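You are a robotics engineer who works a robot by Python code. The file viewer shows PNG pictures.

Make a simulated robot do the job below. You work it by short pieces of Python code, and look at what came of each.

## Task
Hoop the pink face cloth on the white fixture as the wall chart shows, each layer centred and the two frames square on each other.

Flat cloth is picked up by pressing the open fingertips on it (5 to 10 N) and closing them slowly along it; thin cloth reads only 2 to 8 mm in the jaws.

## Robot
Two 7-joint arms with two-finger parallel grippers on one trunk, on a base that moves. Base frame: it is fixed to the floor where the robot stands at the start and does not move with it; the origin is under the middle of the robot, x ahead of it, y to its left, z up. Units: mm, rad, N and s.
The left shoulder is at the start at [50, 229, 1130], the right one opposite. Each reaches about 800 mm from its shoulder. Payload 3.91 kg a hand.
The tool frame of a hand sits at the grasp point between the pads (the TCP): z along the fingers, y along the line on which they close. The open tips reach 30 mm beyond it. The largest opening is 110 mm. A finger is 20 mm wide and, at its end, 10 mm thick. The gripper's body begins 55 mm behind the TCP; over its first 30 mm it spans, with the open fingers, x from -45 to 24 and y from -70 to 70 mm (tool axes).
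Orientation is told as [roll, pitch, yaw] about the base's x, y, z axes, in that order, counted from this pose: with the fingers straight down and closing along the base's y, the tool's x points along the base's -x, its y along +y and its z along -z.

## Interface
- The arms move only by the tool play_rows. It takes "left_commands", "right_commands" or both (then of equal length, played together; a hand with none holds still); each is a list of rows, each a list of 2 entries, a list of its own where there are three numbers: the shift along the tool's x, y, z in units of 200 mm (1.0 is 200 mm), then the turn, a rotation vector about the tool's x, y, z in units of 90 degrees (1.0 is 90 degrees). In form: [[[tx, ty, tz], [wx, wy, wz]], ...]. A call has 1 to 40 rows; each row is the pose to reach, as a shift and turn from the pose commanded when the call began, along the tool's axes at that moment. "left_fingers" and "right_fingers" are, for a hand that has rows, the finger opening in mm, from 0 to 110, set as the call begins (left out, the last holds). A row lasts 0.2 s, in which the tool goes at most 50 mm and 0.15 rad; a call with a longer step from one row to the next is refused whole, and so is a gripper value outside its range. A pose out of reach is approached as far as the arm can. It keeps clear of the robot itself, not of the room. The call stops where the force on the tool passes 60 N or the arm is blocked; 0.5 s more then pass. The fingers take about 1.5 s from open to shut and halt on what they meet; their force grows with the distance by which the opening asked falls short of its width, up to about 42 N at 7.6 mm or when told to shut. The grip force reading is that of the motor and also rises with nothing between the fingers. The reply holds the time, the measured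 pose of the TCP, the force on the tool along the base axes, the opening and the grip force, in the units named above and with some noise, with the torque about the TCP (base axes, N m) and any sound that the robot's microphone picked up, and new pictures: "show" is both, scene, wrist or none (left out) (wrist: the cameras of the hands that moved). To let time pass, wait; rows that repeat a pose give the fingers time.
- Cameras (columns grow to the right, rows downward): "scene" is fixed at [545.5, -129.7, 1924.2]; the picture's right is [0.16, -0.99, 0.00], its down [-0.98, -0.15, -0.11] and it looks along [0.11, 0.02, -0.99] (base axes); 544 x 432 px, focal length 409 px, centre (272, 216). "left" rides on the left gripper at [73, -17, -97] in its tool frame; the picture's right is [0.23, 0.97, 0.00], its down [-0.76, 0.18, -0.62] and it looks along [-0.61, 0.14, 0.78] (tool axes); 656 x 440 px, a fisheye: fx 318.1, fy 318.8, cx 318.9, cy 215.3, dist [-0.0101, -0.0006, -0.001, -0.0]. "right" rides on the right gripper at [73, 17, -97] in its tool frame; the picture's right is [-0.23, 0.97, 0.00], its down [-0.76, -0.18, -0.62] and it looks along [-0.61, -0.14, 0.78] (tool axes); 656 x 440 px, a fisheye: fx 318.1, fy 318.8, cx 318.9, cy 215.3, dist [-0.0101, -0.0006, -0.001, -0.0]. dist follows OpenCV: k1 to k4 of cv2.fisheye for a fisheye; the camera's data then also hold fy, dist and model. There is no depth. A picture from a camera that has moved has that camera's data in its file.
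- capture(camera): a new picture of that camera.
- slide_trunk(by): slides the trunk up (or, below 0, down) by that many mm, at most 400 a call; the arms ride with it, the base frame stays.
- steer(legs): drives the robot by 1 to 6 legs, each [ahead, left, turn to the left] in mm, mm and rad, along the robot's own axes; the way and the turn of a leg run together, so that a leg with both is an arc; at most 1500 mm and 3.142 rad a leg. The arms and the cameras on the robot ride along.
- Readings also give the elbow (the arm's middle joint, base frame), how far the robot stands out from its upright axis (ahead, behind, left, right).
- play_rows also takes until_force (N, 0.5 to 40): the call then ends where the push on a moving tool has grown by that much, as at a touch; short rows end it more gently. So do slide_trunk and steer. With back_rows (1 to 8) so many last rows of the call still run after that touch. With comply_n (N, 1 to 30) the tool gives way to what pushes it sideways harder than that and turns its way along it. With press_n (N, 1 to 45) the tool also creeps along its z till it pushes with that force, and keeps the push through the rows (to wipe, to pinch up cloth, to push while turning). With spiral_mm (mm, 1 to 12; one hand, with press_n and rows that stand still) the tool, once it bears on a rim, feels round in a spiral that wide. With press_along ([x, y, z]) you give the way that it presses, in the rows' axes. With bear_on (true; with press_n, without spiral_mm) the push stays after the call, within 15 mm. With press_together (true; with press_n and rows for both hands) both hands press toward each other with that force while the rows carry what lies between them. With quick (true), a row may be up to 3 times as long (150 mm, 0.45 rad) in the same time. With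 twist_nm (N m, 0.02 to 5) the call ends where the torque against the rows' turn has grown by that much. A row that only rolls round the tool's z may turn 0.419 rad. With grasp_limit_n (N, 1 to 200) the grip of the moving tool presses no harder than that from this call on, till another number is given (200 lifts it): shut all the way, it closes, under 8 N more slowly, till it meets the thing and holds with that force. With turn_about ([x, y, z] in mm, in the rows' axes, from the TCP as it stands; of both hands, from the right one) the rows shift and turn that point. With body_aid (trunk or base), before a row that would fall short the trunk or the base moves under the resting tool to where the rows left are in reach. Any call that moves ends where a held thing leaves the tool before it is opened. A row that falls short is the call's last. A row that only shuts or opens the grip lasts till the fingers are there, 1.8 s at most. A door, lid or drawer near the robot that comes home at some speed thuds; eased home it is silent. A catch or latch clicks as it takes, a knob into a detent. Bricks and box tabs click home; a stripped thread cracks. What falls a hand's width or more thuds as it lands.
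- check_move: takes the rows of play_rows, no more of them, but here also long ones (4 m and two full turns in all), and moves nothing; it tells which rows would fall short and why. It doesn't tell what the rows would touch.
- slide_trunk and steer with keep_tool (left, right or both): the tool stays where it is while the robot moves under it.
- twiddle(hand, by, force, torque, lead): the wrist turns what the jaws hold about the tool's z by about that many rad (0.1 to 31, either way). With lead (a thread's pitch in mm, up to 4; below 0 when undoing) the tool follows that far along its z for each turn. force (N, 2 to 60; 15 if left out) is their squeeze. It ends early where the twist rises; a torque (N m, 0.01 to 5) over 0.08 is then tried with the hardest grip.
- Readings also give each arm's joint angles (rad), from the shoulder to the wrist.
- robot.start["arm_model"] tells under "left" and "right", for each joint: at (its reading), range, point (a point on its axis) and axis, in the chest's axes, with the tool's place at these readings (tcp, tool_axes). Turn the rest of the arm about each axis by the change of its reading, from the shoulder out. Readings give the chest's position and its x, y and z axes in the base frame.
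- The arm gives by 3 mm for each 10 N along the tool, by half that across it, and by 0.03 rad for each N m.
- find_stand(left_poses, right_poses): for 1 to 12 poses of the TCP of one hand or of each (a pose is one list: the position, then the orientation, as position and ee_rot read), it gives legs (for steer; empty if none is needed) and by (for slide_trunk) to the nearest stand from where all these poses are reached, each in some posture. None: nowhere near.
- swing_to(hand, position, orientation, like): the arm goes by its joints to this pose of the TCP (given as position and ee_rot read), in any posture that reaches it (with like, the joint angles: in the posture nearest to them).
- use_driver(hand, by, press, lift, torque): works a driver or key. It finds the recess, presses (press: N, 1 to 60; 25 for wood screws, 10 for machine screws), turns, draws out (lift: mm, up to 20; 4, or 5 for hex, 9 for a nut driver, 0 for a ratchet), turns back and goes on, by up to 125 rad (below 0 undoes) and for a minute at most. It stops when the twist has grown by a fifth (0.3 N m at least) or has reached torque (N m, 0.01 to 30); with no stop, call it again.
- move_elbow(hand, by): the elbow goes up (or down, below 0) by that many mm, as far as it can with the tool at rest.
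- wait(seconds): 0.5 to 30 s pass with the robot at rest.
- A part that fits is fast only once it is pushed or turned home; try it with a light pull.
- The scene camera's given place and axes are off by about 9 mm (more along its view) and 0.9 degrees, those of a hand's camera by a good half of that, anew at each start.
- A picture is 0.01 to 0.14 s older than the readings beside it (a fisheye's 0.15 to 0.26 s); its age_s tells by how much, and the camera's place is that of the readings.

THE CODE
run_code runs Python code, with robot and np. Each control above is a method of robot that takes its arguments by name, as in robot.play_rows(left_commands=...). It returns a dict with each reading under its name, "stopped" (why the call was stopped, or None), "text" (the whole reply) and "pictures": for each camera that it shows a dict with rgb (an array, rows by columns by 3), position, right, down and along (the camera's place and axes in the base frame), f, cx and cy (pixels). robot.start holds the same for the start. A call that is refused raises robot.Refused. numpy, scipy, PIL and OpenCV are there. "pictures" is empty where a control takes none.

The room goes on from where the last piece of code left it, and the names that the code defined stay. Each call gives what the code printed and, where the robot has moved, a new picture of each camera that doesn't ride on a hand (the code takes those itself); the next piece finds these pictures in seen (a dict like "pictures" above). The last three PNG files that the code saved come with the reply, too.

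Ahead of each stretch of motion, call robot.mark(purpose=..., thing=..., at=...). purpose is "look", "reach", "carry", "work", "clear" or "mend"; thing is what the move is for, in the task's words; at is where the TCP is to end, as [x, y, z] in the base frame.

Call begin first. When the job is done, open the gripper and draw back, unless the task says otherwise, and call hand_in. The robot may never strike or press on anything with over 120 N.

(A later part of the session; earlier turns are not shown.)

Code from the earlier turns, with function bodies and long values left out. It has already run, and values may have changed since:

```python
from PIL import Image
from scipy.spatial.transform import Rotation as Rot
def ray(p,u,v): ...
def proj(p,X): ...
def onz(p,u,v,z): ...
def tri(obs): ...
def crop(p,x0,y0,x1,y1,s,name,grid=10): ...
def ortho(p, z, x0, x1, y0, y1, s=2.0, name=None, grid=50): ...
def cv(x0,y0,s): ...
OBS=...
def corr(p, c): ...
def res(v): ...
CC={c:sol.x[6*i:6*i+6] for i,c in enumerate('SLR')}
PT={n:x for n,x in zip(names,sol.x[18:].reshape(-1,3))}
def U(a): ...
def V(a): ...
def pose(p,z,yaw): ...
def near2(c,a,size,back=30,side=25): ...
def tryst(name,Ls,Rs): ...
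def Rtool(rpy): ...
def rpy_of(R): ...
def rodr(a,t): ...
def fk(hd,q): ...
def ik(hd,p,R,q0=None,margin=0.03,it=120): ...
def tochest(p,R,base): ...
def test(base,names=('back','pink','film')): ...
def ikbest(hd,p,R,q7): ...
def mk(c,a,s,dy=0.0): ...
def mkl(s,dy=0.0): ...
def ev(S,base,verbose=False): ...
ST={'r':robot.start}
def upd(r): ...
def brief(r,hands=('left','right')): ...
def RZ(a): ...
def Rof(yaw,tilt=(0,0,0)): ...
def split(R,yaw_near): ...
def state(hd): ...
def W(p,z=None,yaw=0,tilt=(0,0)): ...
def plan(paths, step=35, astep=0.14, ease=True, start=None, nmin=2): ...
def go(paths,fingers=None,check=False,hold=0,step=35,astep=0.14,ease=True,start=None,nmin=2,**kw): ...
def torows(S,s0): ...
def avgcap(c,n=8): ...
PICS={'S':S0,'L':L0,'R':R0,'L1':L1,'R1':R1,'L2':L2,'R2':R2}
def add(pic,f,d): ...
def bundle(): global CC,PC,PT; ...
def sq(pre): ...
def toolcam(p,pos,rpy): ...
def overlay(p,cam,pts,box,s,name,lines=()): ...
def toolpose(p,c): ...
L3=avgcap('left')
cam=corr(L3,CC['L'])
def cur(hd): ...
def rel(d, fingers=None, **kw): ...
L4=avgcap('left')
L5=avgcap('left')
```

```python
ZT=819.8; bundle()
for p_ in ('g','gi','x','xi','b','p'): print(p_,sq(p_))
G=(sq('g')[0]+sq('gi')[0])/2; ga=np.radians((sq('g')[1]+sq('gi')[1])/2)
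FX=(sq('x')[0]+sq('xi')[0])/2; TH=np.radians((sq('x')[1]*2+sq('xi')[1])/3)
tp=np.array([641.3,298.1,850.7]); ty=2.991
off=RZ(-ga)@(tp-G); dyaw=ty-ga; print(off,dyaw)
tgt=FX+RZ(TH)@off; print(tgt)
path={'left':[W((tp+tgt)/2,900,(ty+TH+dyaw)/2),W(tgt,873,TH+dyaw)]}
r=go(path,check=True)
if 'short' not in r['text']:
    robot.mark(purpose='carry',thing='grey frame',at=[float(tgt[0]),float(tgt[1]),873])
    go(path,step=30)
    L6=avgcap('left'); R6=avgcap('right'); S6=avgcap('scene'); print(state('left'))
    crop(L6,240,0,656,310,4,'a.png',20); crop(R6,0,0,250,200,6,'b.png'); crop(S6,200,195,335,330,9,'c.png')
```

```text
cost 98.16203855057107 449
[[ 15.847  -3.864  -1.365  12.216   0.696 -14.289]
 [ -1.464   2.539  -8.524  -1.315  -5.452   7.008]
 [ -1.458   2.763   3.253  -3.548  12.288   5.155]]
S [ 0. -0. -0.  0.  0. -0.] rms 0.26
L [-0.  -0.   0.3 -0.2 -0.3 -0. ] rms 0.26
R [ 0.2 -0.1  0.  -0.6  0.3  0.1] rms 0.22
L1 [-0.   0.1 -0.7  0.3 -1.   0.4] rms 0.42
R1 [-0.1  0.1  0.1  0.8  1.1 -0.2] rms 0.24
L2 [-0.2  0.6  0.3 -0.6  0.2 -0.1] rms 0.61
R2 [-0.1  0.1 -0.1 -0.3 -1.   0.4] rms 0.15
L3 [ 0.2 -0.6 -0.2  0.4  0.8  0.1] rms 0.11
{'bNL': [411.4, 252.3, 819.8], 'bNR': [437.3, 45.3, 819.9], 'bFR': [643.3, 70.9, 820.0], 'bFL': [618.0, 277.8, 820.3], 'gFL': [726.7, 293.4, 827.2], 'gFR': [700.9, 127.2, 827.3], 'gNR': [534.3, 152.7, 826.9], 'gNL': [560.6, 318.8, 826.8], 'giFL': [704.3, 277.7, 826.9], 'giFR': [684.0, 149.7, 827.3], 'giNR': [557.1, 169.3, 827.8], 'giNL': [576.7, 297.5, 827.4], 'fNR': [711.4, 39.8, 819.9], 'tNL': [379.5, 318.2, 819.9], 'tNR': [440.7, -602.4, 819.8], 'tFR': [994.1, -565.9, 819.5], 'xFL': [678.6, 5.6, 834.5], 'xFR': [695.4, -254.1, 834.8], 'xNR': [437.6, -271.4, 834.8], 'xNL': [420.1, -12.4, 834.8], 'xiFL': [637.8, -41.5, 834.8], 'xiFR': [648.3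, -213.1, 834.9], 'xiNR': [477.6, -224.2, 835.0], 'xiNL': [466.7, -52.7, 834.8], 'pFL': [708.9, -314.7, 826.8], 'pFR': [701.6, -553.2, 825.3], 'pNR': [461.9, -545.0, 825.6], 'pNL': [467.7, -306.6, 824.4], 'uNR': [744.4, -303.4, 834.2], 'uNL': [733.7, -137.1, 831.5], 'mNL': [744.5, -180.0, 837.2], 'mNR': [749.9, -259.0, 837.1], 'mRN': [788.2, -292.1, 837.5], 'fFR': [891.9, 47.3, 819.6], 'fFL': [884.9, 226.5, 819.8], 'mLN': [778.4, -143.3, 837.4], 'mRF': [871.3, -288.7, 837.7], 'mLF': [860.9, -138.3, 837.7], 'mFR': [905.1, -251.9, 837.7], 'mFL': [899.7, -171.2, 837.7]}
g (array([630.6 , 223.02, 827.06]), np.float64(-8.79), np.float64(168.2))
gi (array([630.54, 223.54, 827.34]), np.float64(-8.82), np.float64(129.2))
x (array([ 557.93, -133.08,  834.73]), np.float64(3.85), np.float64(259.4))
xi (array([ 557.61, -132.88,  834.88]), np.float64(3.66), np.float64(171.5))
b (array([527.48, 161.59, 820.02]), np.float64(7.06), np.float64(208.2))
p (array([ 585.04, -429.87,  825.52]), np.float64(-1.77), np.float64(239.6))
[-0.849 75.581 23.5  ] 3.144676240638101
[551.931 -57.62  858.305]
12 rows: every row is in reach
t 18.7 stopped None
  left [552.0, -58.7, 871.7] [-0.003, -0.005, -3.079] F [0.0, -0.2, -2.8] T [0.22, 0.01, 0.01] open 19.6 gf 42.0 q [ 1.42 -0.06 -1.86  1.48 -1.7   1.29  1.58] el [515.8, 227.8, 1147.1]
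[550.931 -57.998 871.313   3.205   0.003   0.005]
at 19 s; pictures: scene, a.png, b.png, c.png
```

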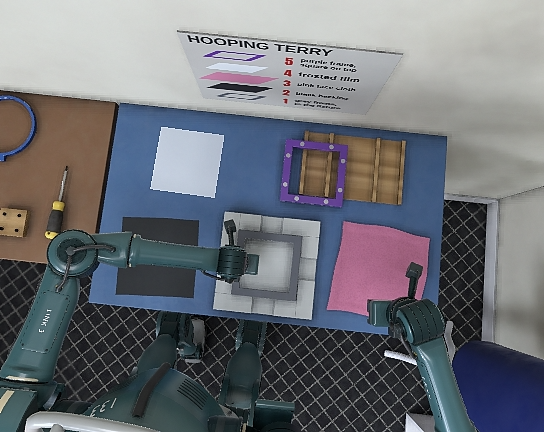

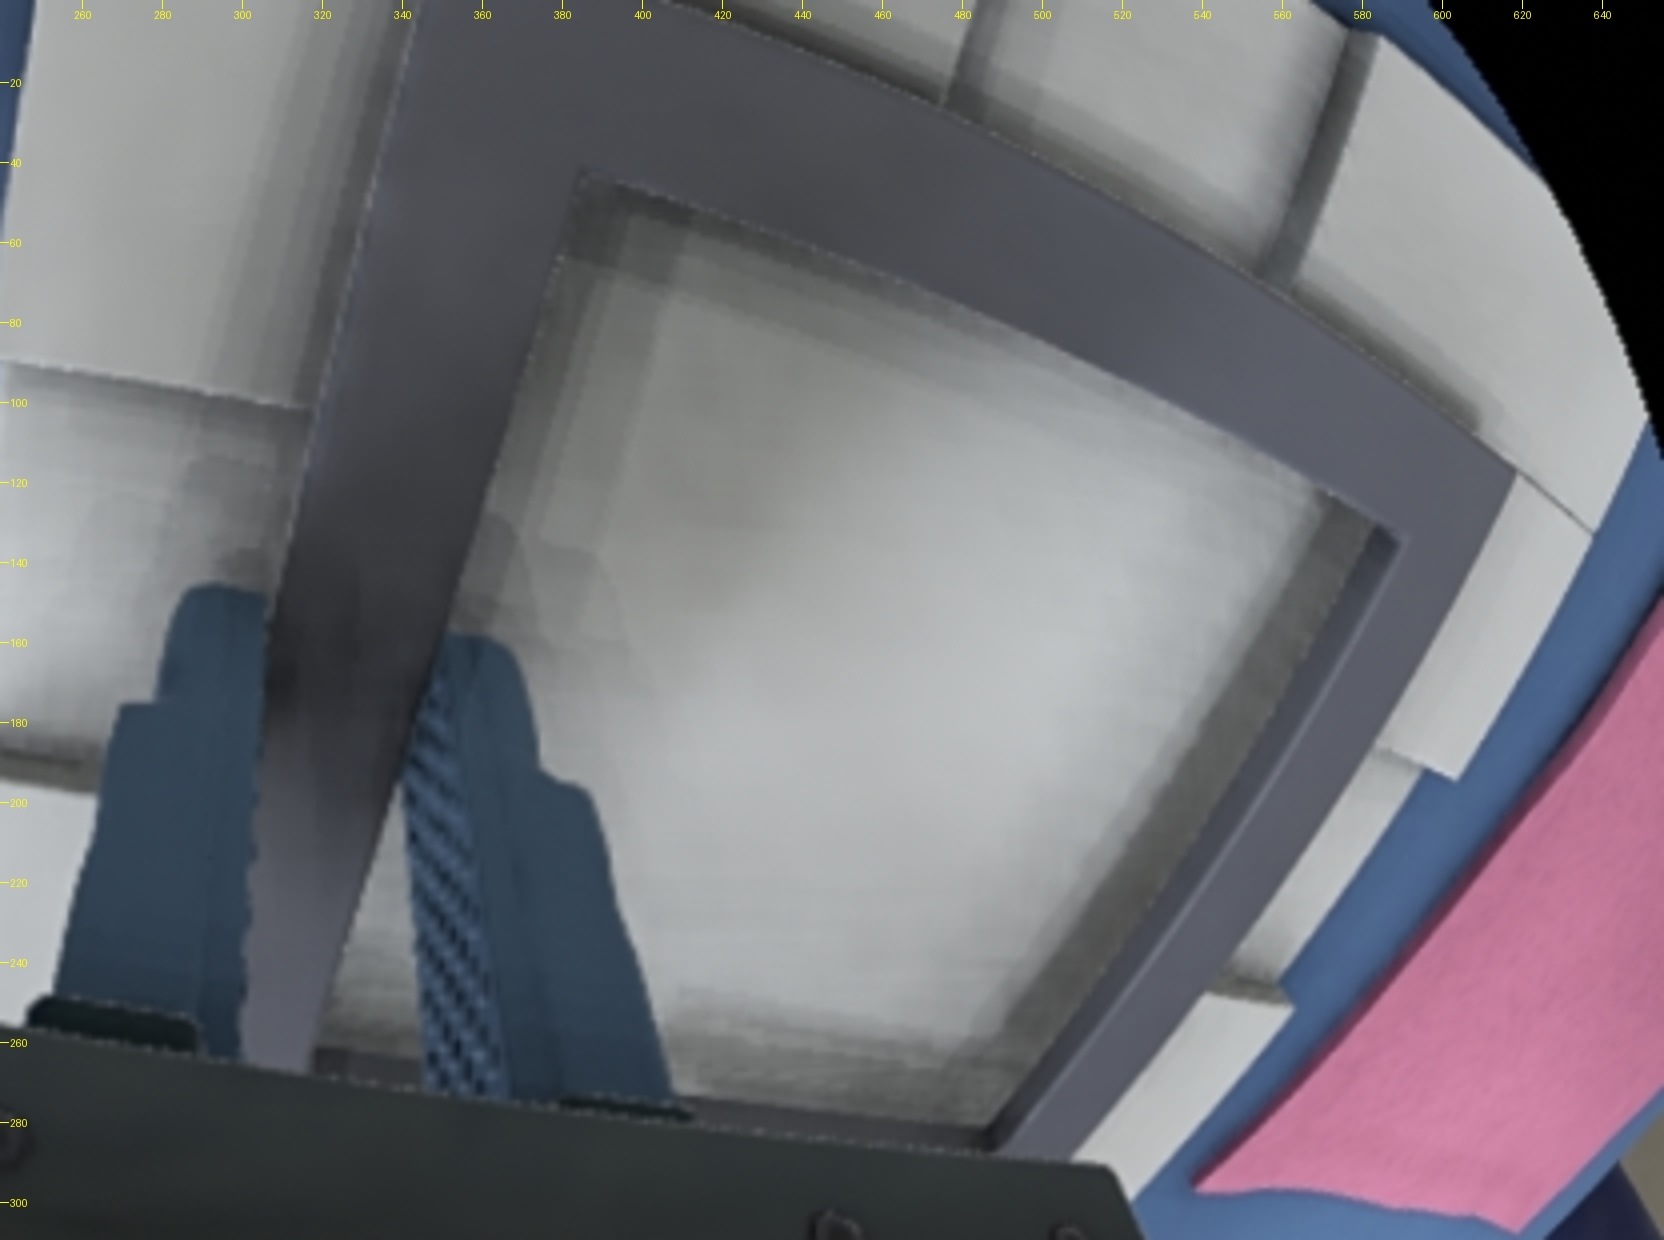

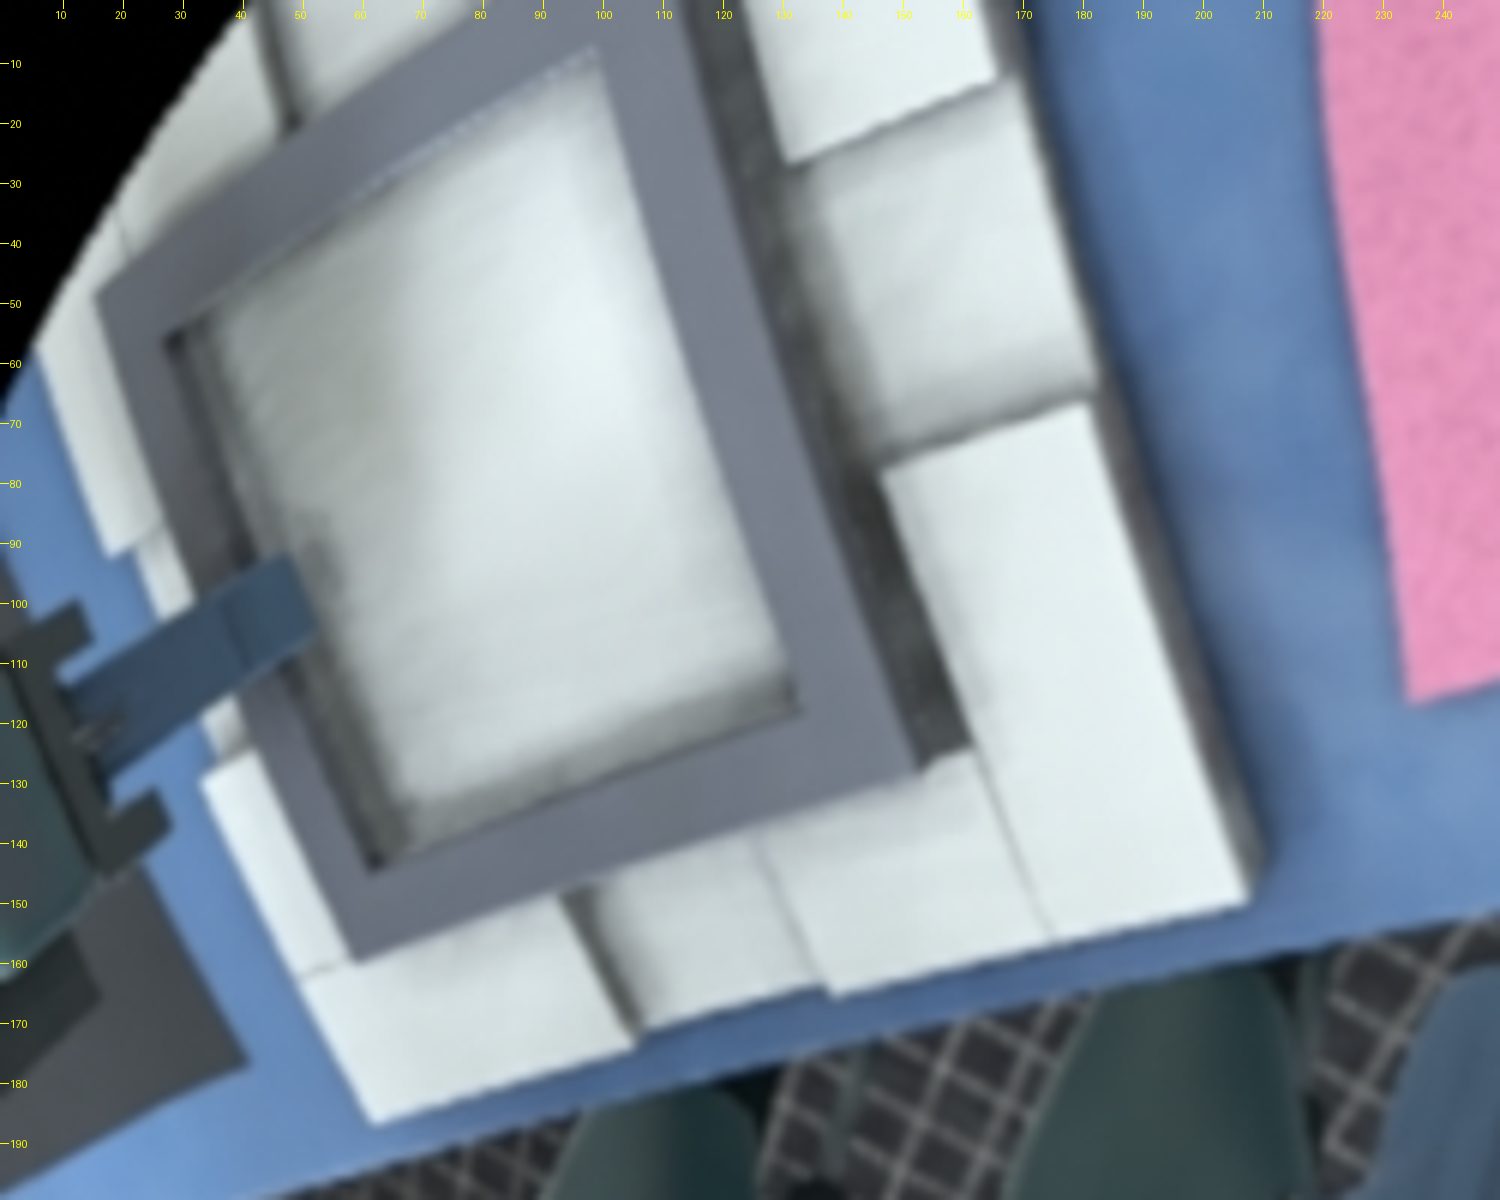

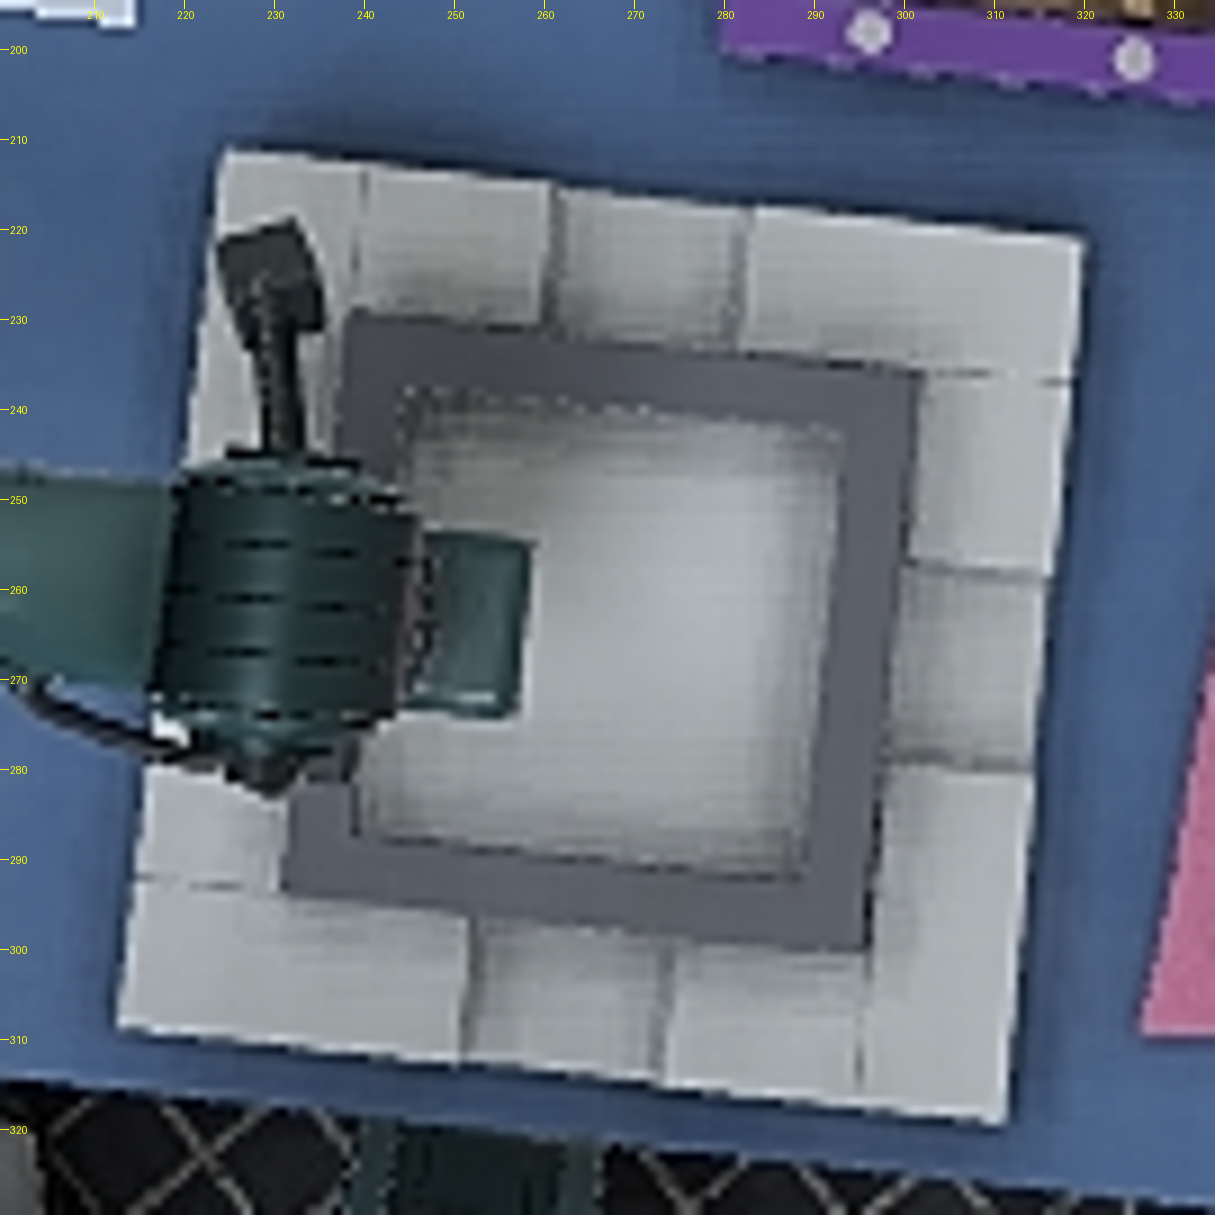

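```python
f=cv(200,195,9); g=cv(0,0,6)
Sc=corr(S6,CC['S']); Rc=PC['R2']
pts={k:tri([(Sc,*f(*a)),(Rc,*g(*b))])[0] for k,a,b in [('FL',(348,309),(93,295)),('NR',(868,952),(925,772)),('NL',(281,891),(356,964))]}
print(pts)
for k,a in {'FL':(348,309),'FR':(922,372),'NR':(868,952),'NL':(281,891)}.items(): PT['h'+k]=onz(Sc,*f(*a),848.5)
print(sq('h'),sq('xi'),sq('x'))
hc,ha,_=sq('h'); err=FX-hc; print(err,np.degrees(TH)-ha)
if np.hypot(*err[:2])<1.5:
    robot.mark(purpose='carry',thing='grey frame',at=[552,-58,857])
    r=rel({'left':[(err[0]*min(1,i/2),err[1]*min(1,i/2),-1.5*i) for i in range(1,14)]},until_force=4); print(state('left'))
    L7=avgcap('left'); R7=avgcap('right'); S7=avgcap('scene')
    crop(L7,240,0,656,310,3,'a.png',20); crop(R7,0,0,250,200,5,'b.png'); crop(S7,200,195,335,330,8,'c.png')
```

```text
{'FL': array([636.131, -42.134, 849.723]), 'NR': array([ 479.956, -222.217,  851.425]), 'NL': array([468.571, -53.08 , 850.5  ])}
(array([ 557.1 , -132.34,  848.5 ]), np.float64(3.79), np.float64(169.2)) (array([ 557.61, -132.88,  834.88]), np.float64(3.66), np.float64(171.5)) (array([ 557.93, -133.08,  834.73]), np.float64(3.85), np.float64(259.4))
[  0.67   -0.64  -13.695] -0.0033333333333329662
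t 21.7 stopped stopped in row 12 (left hand): the force on the tool changed by as much as was asked; the commanded pose now lies on the row's line, as far along as the tool got
  left [554.6, -59.4, 858.0] [0.0, -0.003, -3.081] F [-0.5, -0.5, -2.3] T [0.14, -0.01, -0.02] open 19.6 gf 42.1 q [ 1.39 -0.07 -1.87  1.45 -1.72  1.27  1.56] el [515.5, 226.2, 1139.9]
[553.228 -59.475 857.869   3.203  -0.      0.004]
at 22 s; pictures: scene, a.png, b.png, c.png
```

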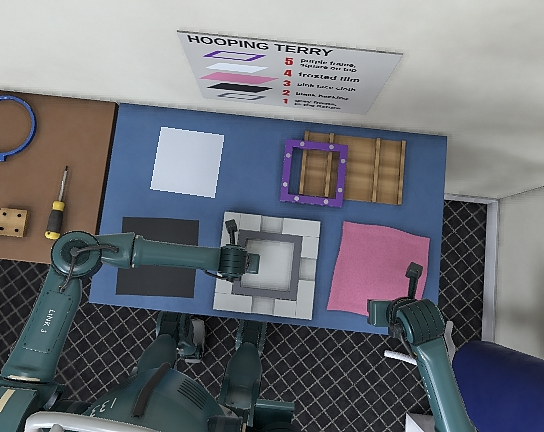

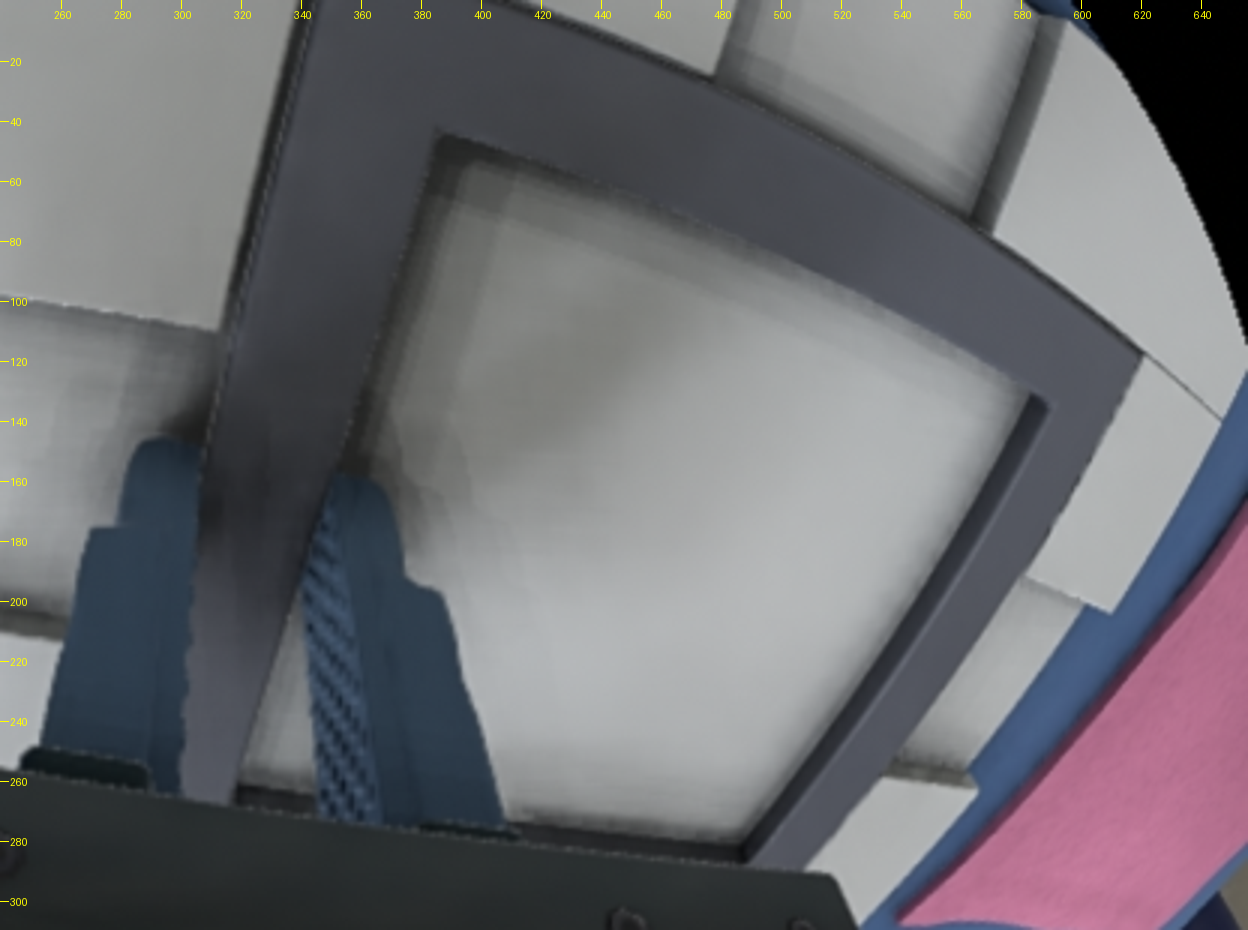

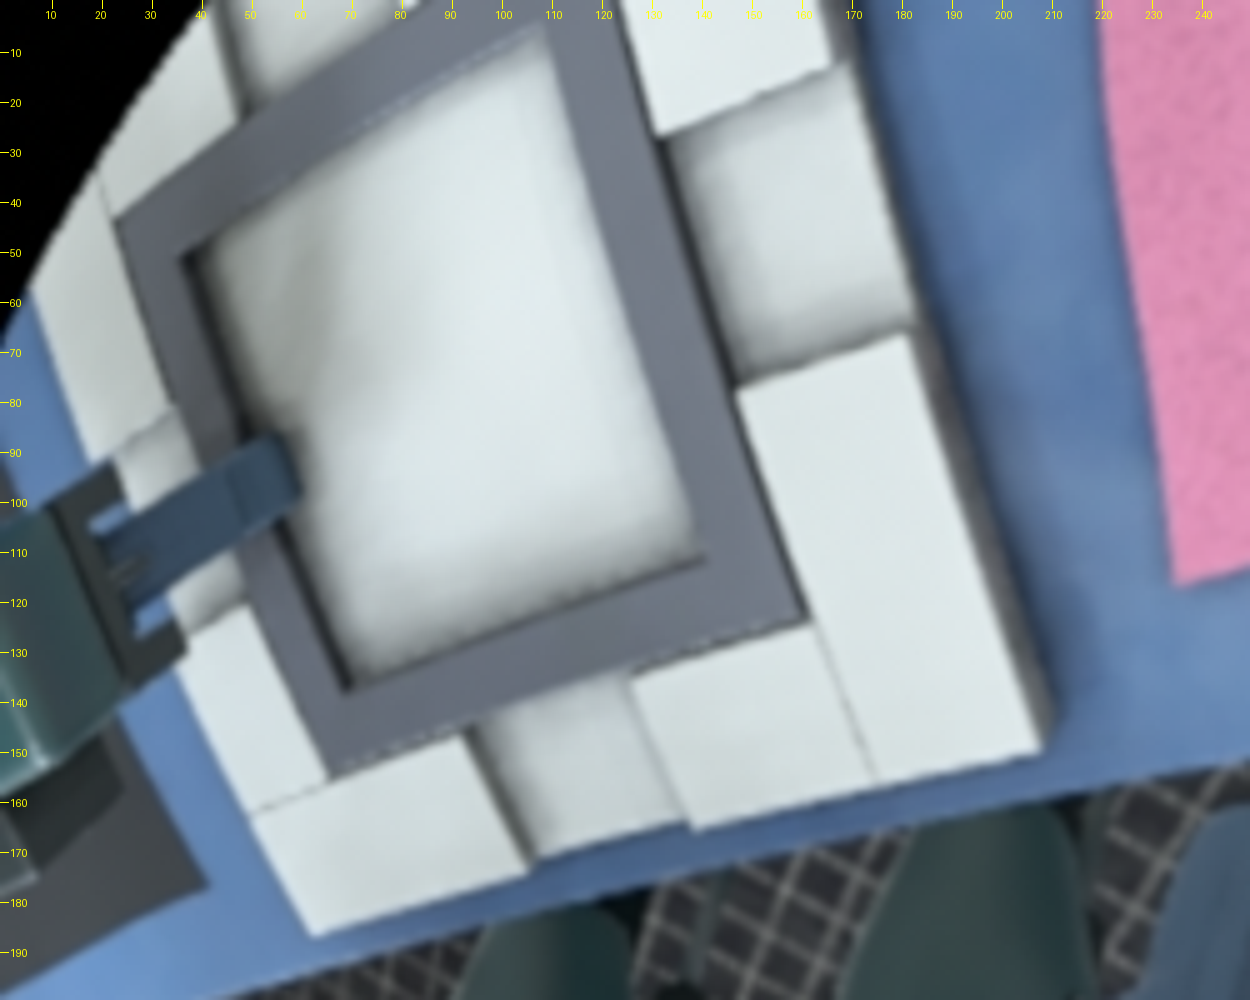

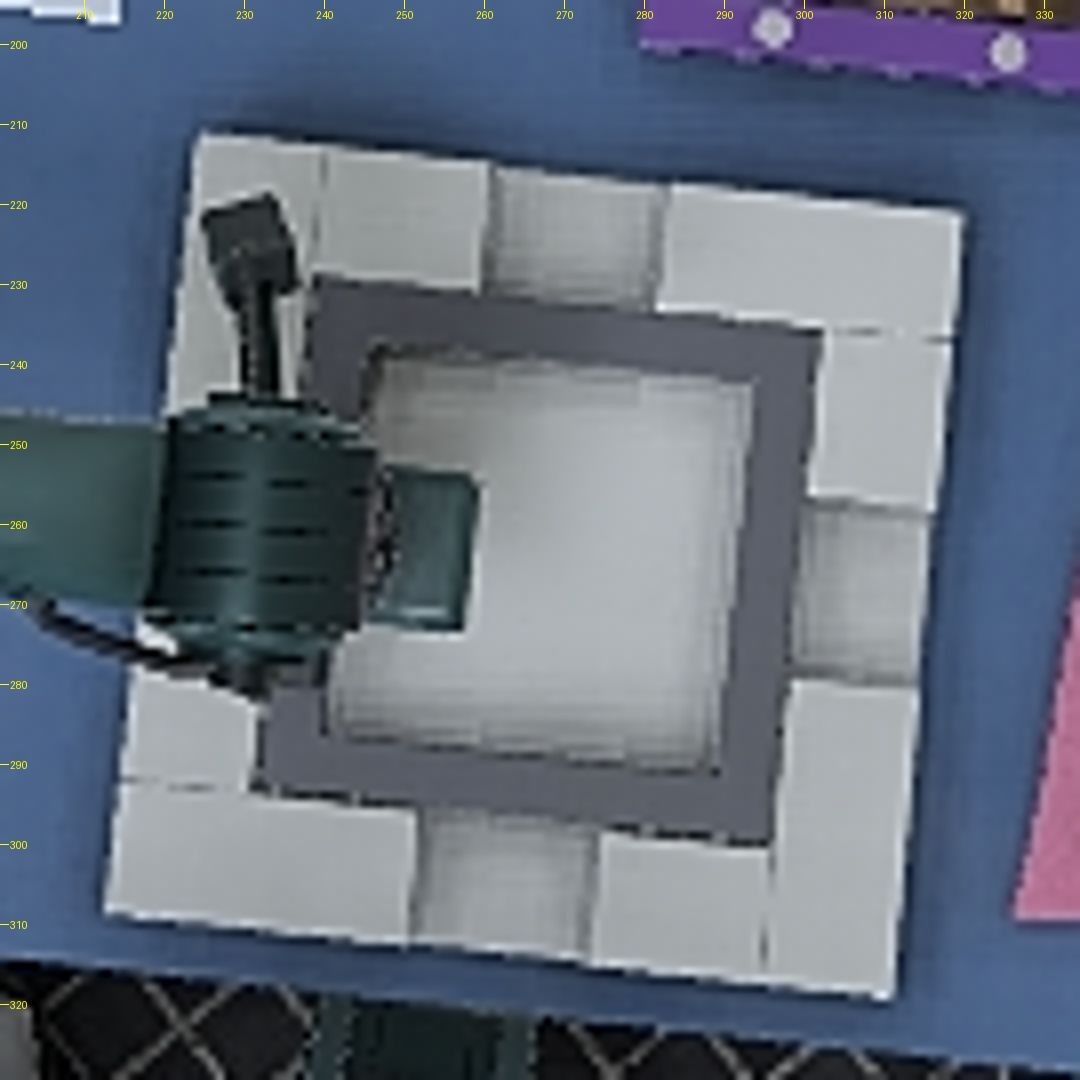

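```python
cb,ab,sbz=sq('b'); ab=np.radians(ab)
def two(mid,a,half,z,lean=0.,dy=0.):
    mid=np.array([mid[0],mid[1],0.]); t=-V(a)[:2]*lean   # lean>0: fingers point ahead
    return W(mid+V(a)*half,z,a+1.5*np.pi-dy,t),W(mid-V(a)*half,z,a-1.5*np.pi+dy,t)
def pp(*ws): return {'left':[w[0] for w in ws],'right':[w[1] for w in ws]}
mb=cb-U(ab)*(104-43); HB=80
s=state('left'); sr=state('right')
A=two(mb,ab,HB,885)
path={'left':[W(s,905,s[3]),W((500,130),925,4.2),A[0]],'right':[W((505,-370),1035,-3.3),W((490,-80),960,-4.1),A[1]]}
go(path,check=True)
ml=FX-U(TH)*(104-73)
full=pp(two(mb,ab,HB,851),two(mb+U(ab)*50,ab,HB,1030),two(ml+U(TH)*130,TH,HB,1030),two(ml,TH,HB,868),two(ml-U(TH)*30,TH,HB,868))
S,s0=plan({hd:path[hd]+full[hd] for hd in path},step=55,astep=0.3)
print(len(S['left']))
r=robot.check_move(left_commands=torows(S['left'],s0['left']),right_commands=torows(S['right'],s0['right'])); print(r['text'])
```

```text
17 rows: every row is in reach
26
right hand would fall short: row 13, 14, 15, 16 (row 13: joint 6, 7 at its end (1 is at the shoulder); short by 19.0 mm and 0.0 rad; another posture of the arm reaches the last pose; with body_aid the robot looks for a place from which the rows are in reach)
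at 22 s; pictures: scene
```

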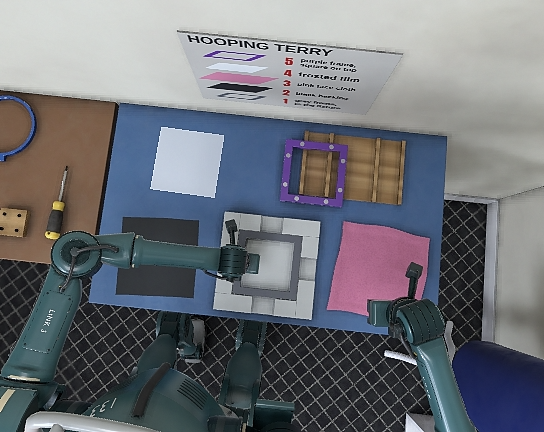

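```python
def chk(path,step=55,astep=0.3):
    S,s0=plan(path,step=step,astep=astep)
    r=robot.check_move(**{hd+'_commands':torows(S[hd],s0[hd]) for hd in S}); print(len(list(S.values())[0]),r['text'][:400])
for lean,fw,lat in [(0,100,0),(0.3,80,0),(0,80,-60),(0.3,100,-40),(0.5,110,-40)]:
    full=pp(two(mb,ab,HB,851),two(mb+U(ab)*fw+V(ab)*lat,ab,HB,1020,lean),two(ml+U(TH)*130,TH,HB,1020,lean),two(ml,TH,HB,868),two(ml-U(TH)*30,TH,HB,868))
    print(lean,fw,lat,end=': '); chk({hd:path[hd]+full[hd] for hd in path})
```

```text
0 100 0: 25 every row is in reach
0.3 80 0: 25 right hand would fall short: row 13, 14 (row 13: joint 6, 7 at its end (1 is at the shoulder); short by 10.0 mm and 0.017 rad; another posture of the arm reaches the last pose; with body_aid the robot looks for a place from which the rows are in reach)
0 80 -60: 24 every row is in reach
0.3 100 -40: 25 every row is in reach
0.5 110 -40: 25 every row is in reach
at 22 s; pictures: scene
```

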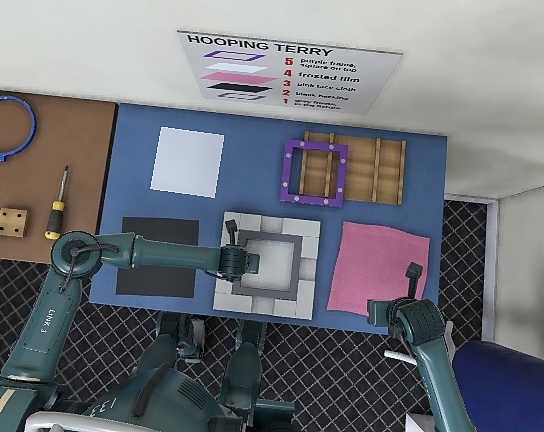

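```python
robot.mark(purpose='clear',thing='grey frame',at=[553,-59,905])
rel({'left':[(0,0,0),(0,0,0.5)]},fingers={'left':60})
s=state('left')
robot.mark(purpose='reach',thing='black backing',at=[float(A[0][0]),float(A[0][1]),868])
A=two(mb,ab,HB,868)
path={'left':[W(s,900,s[3]),W((495,150),920,4.3),A[0]],'right':[W((505,-370),1035,-3.3),W((488,-50),945,-4.2),A[1]]}
go(path,fingers={'left':60,'right':60})
print(state('left'),state('right'),A)
def look(tag=None,s=1.5):
    global Lk,Rk,Sk
    Lk=avgcap('left',4); Rk=avgcap('right',4); Sk=avgcap('scene',6)
    sz=(int(656*s),int(330*s))
    Image.fromarray(np.vstack([np.array(Image.fromarray(p['rgb'][:330]).resize(sz,Image.LANCZOS)) for p in (Lk,Rk)])).save('h.png')
    ortho(corr(Sk,CC['S']),836,380,920,-580,330,1.5,'o.png')
look(s=2)
```

```text
t 22.6 stopped None
  left [554.6, -59.4, 857.9] [0.0, -0.003, -3.081] F [0.9, -0.2, 0.0] T [-0.02, 0.0, 0.02] open 59.4 gf 0.1 q [ 1.39 -0.07 -1.87  1.45 -1.72  1.27  1.56] el [515.5, 226.2, 1139.9]
t 26.8 stopped None
  left [453.2, 235.0, 869.5] [0.003, 0.0, -1.448] F [0.1, 0.8, -0.3] T [-0.01, 0.01, 0.0] open 59.4 gf 0.0 q [ 1.3   1.02 -1.86  2.31 -2.04  1.3   3.01] el [362.7, 508.9, 1151.5]
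  right [477.6, 73.9, 869.9] [0.001, -0.003, 1.697] F [0.0, -0.4, 0.2] T [-0.02, 0.03, 0.0] open 59.9 gf 0.2 q [ 0.76  0.12 -1.29  1.85 -2.34  1.88  3.01] el [461.1, -215.8, 978.8]
[453.302 235.277 868.894   4.836   0.     -0.003] [476.851  74.328 869.934  -4.587   0.002   0.002] (array([457.11 , 233.486, 868.   ,   4.836,   0.   ,  -0.   ]), array([476.775,  74.699, 868.   ,  -4.589,   0.   ,  -0.   ]))
at 27 s; pictures: scene, h.png, o.png
```

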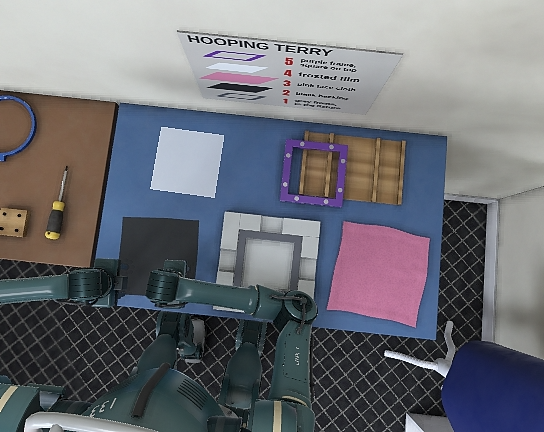

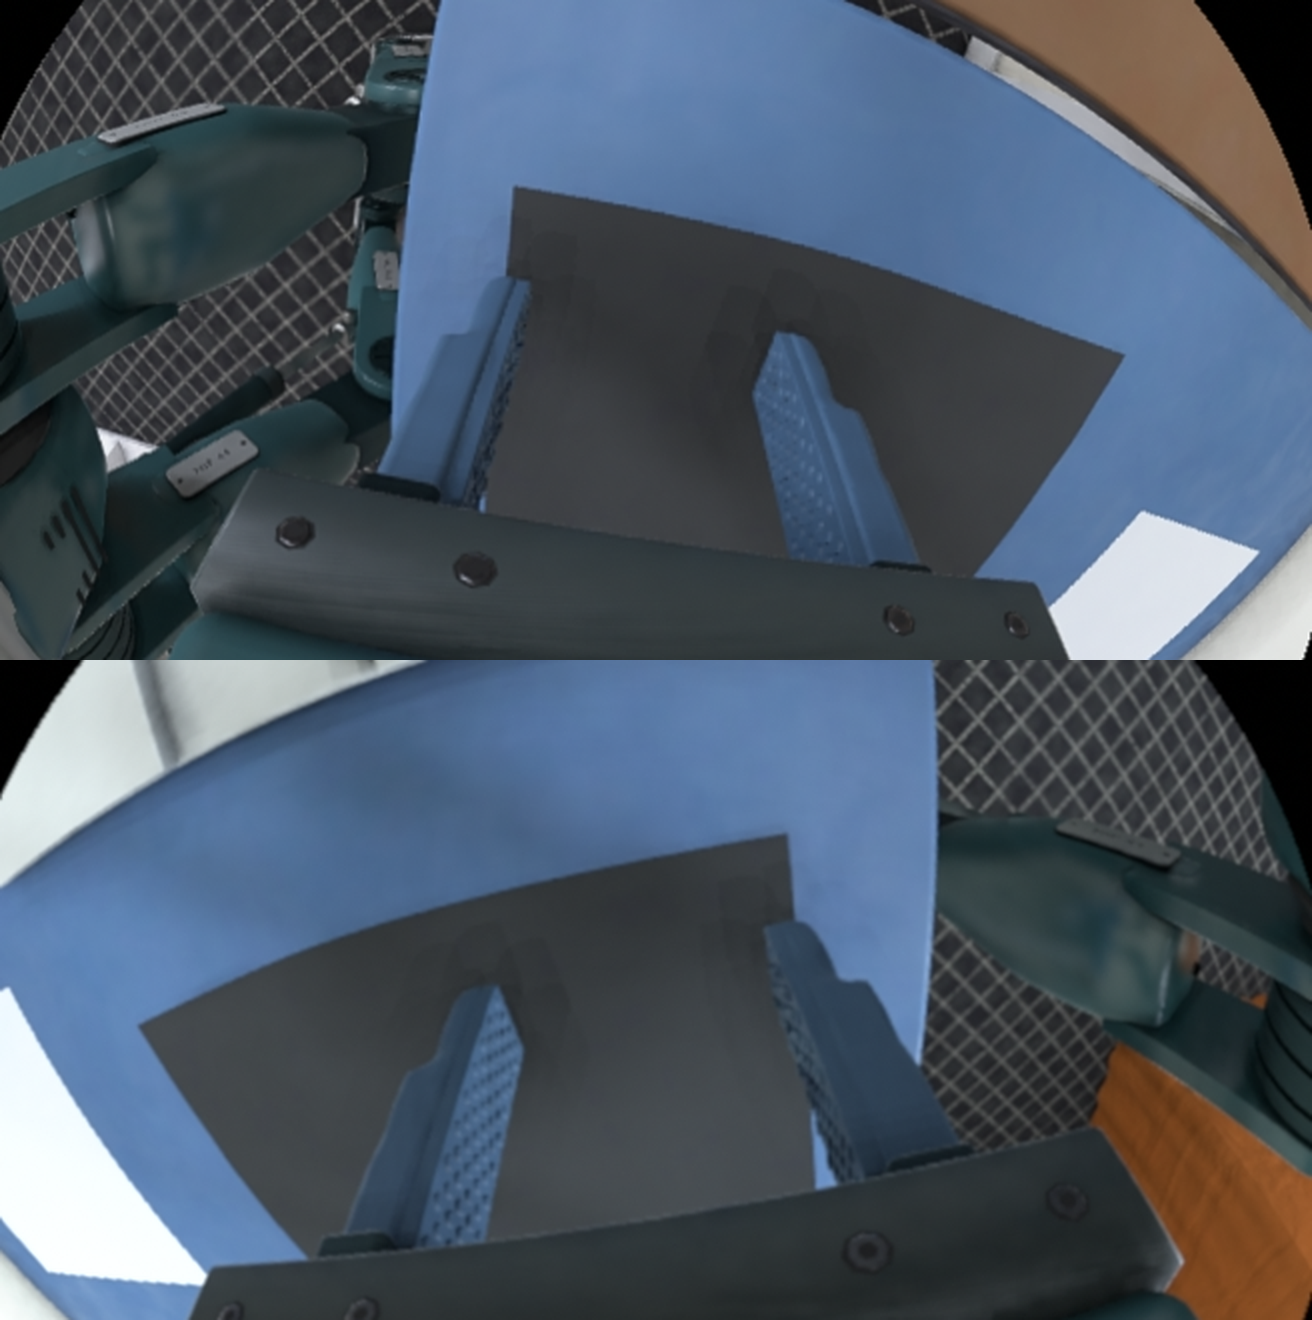

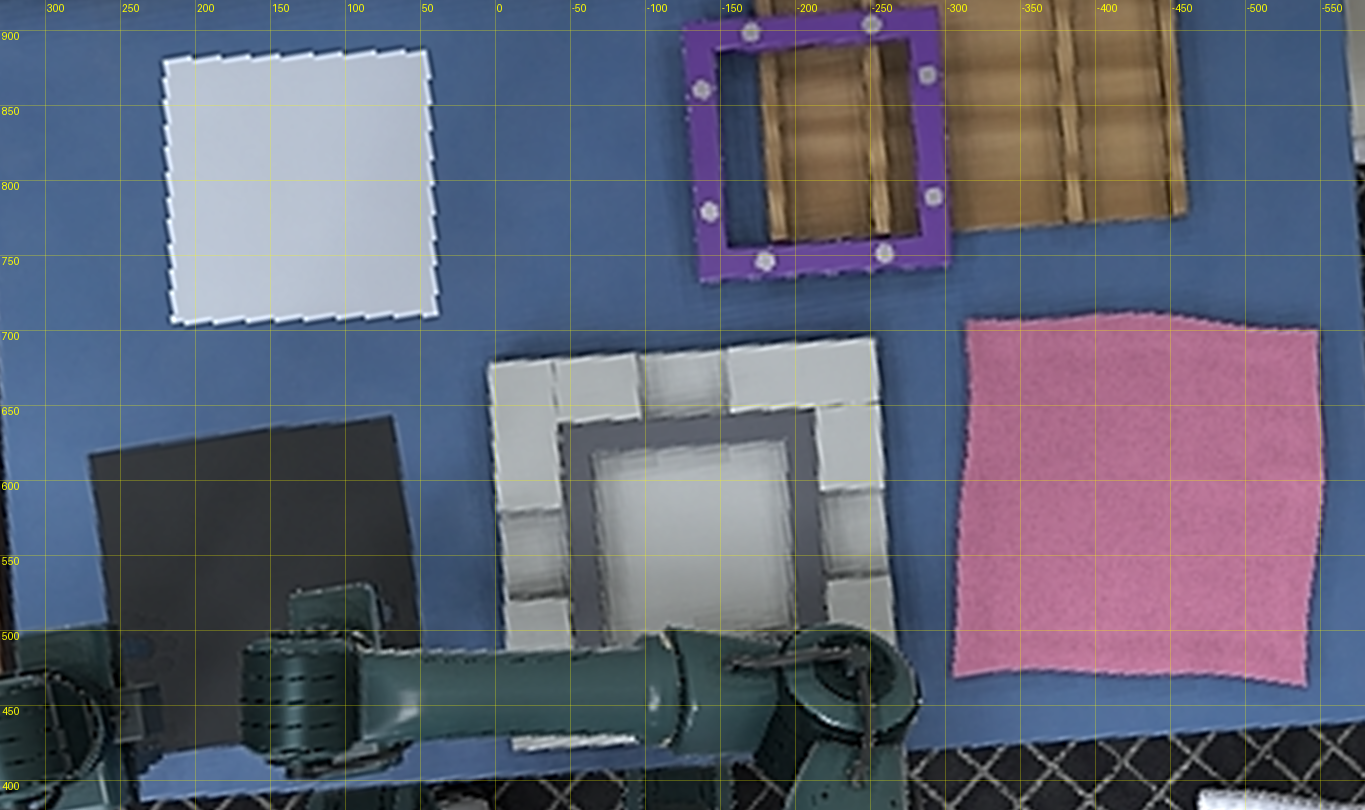

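```python
h2=lambda X,Y:(X/2-.5,Y/2-.5)
for p,c,xy,n in [(Lk,'L',(514,186),'bNL'),(Lk,'L',(1125,355),'bFL'),(Rk,'R',(788,174),'bNR'),(Rk,'R',(139,365),'bFR')]:
    print(n,onz(corr(p,CC[c]),*h2(*xy),820.3).round(1),PT[n].round(1))
A=two(mb+U(ab)*1,ab,HB,854)
robot.mark(purpose='reach',thing='black backing',at=[float(A[0][0]),float(A[0][1]),850])
go(pp(A),step=6)
robot.mark(purpose='work',thing='black backing',at=[float(A[0][0]),float(A[0][1]),850])
r=rel({'left':[(0,0,0)]*5,'right':[(0,0,0)]*5},press_n=7); print(state('left'),state('right'))
look(s=2)
```

```text
bNL [411.  256.1 820.3] [411.4 252.3 819.8]
bFL [615.8 282.8 820.3] [618.  277.8 820.3]
bNR [437.   47.4 820.3] [437.3  45.3 819.9]
bFR [644.5  73.4 820.3] [643.3  70.9 820. ]
t 28.1 stopped None
  left [460.3, 232.5, 853.7] [0.001, 0.0, -1.447] F [0.6, -0.5, 0.1] T [-0.02, -0.03, 0.02] open 59.4 gf 0.1 q [ 1.27  0.99 -1.87  2.26 -2.07  1.27  3.  ] el [370.1, 503.5, 1142.5]
  right [478.3, 74.7, 853.7] [0.0, 0.001, 1.695] F [0.0, 0.3, -0.2] T [0.02, 0.0, -0.01] open 59.9 gf 0.1 q [ 0.74  0.13 -1.32  1.83 -2.36  1.84  3.  ] el [457.4, -219.9, 976.9]
t 29.4 stopped None
  left [459.7, 233.2, 851.4] [-0.001, 0.003, -1.446] F [-0.5, 1.3, 5.9] T [0.02, 0.09, 0.0] open 59.4 gf 0.0 q [ 1.26  0.98 -1.87  2.26 -2.07  1.27  3.  ] el [366.5, 501.2, 1139.9]
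  right [478.0, 74.1, 850.8] [0.002, 0.001, 1.697] F [0.3, -1.2, 7.4] T [-0.04, 0.15, 0.05] open 59.9 gf 0.1 q [ 0.74  0.13 -1.32  1.82 -2.36  1.83  2.99] el [453.8, -219.0, 976.8]
  left_mean force [-0.06, 1.04, 5.03]
  right_mean force [0.4, -0.81, 6.2]
[458.746 233.099 850.737   4.837   0.001   0.001] [477.728  74.408 850.557  -4.587  -0.001  -0.001]
at 29 s; pictures: scene, h.png, o.png
```

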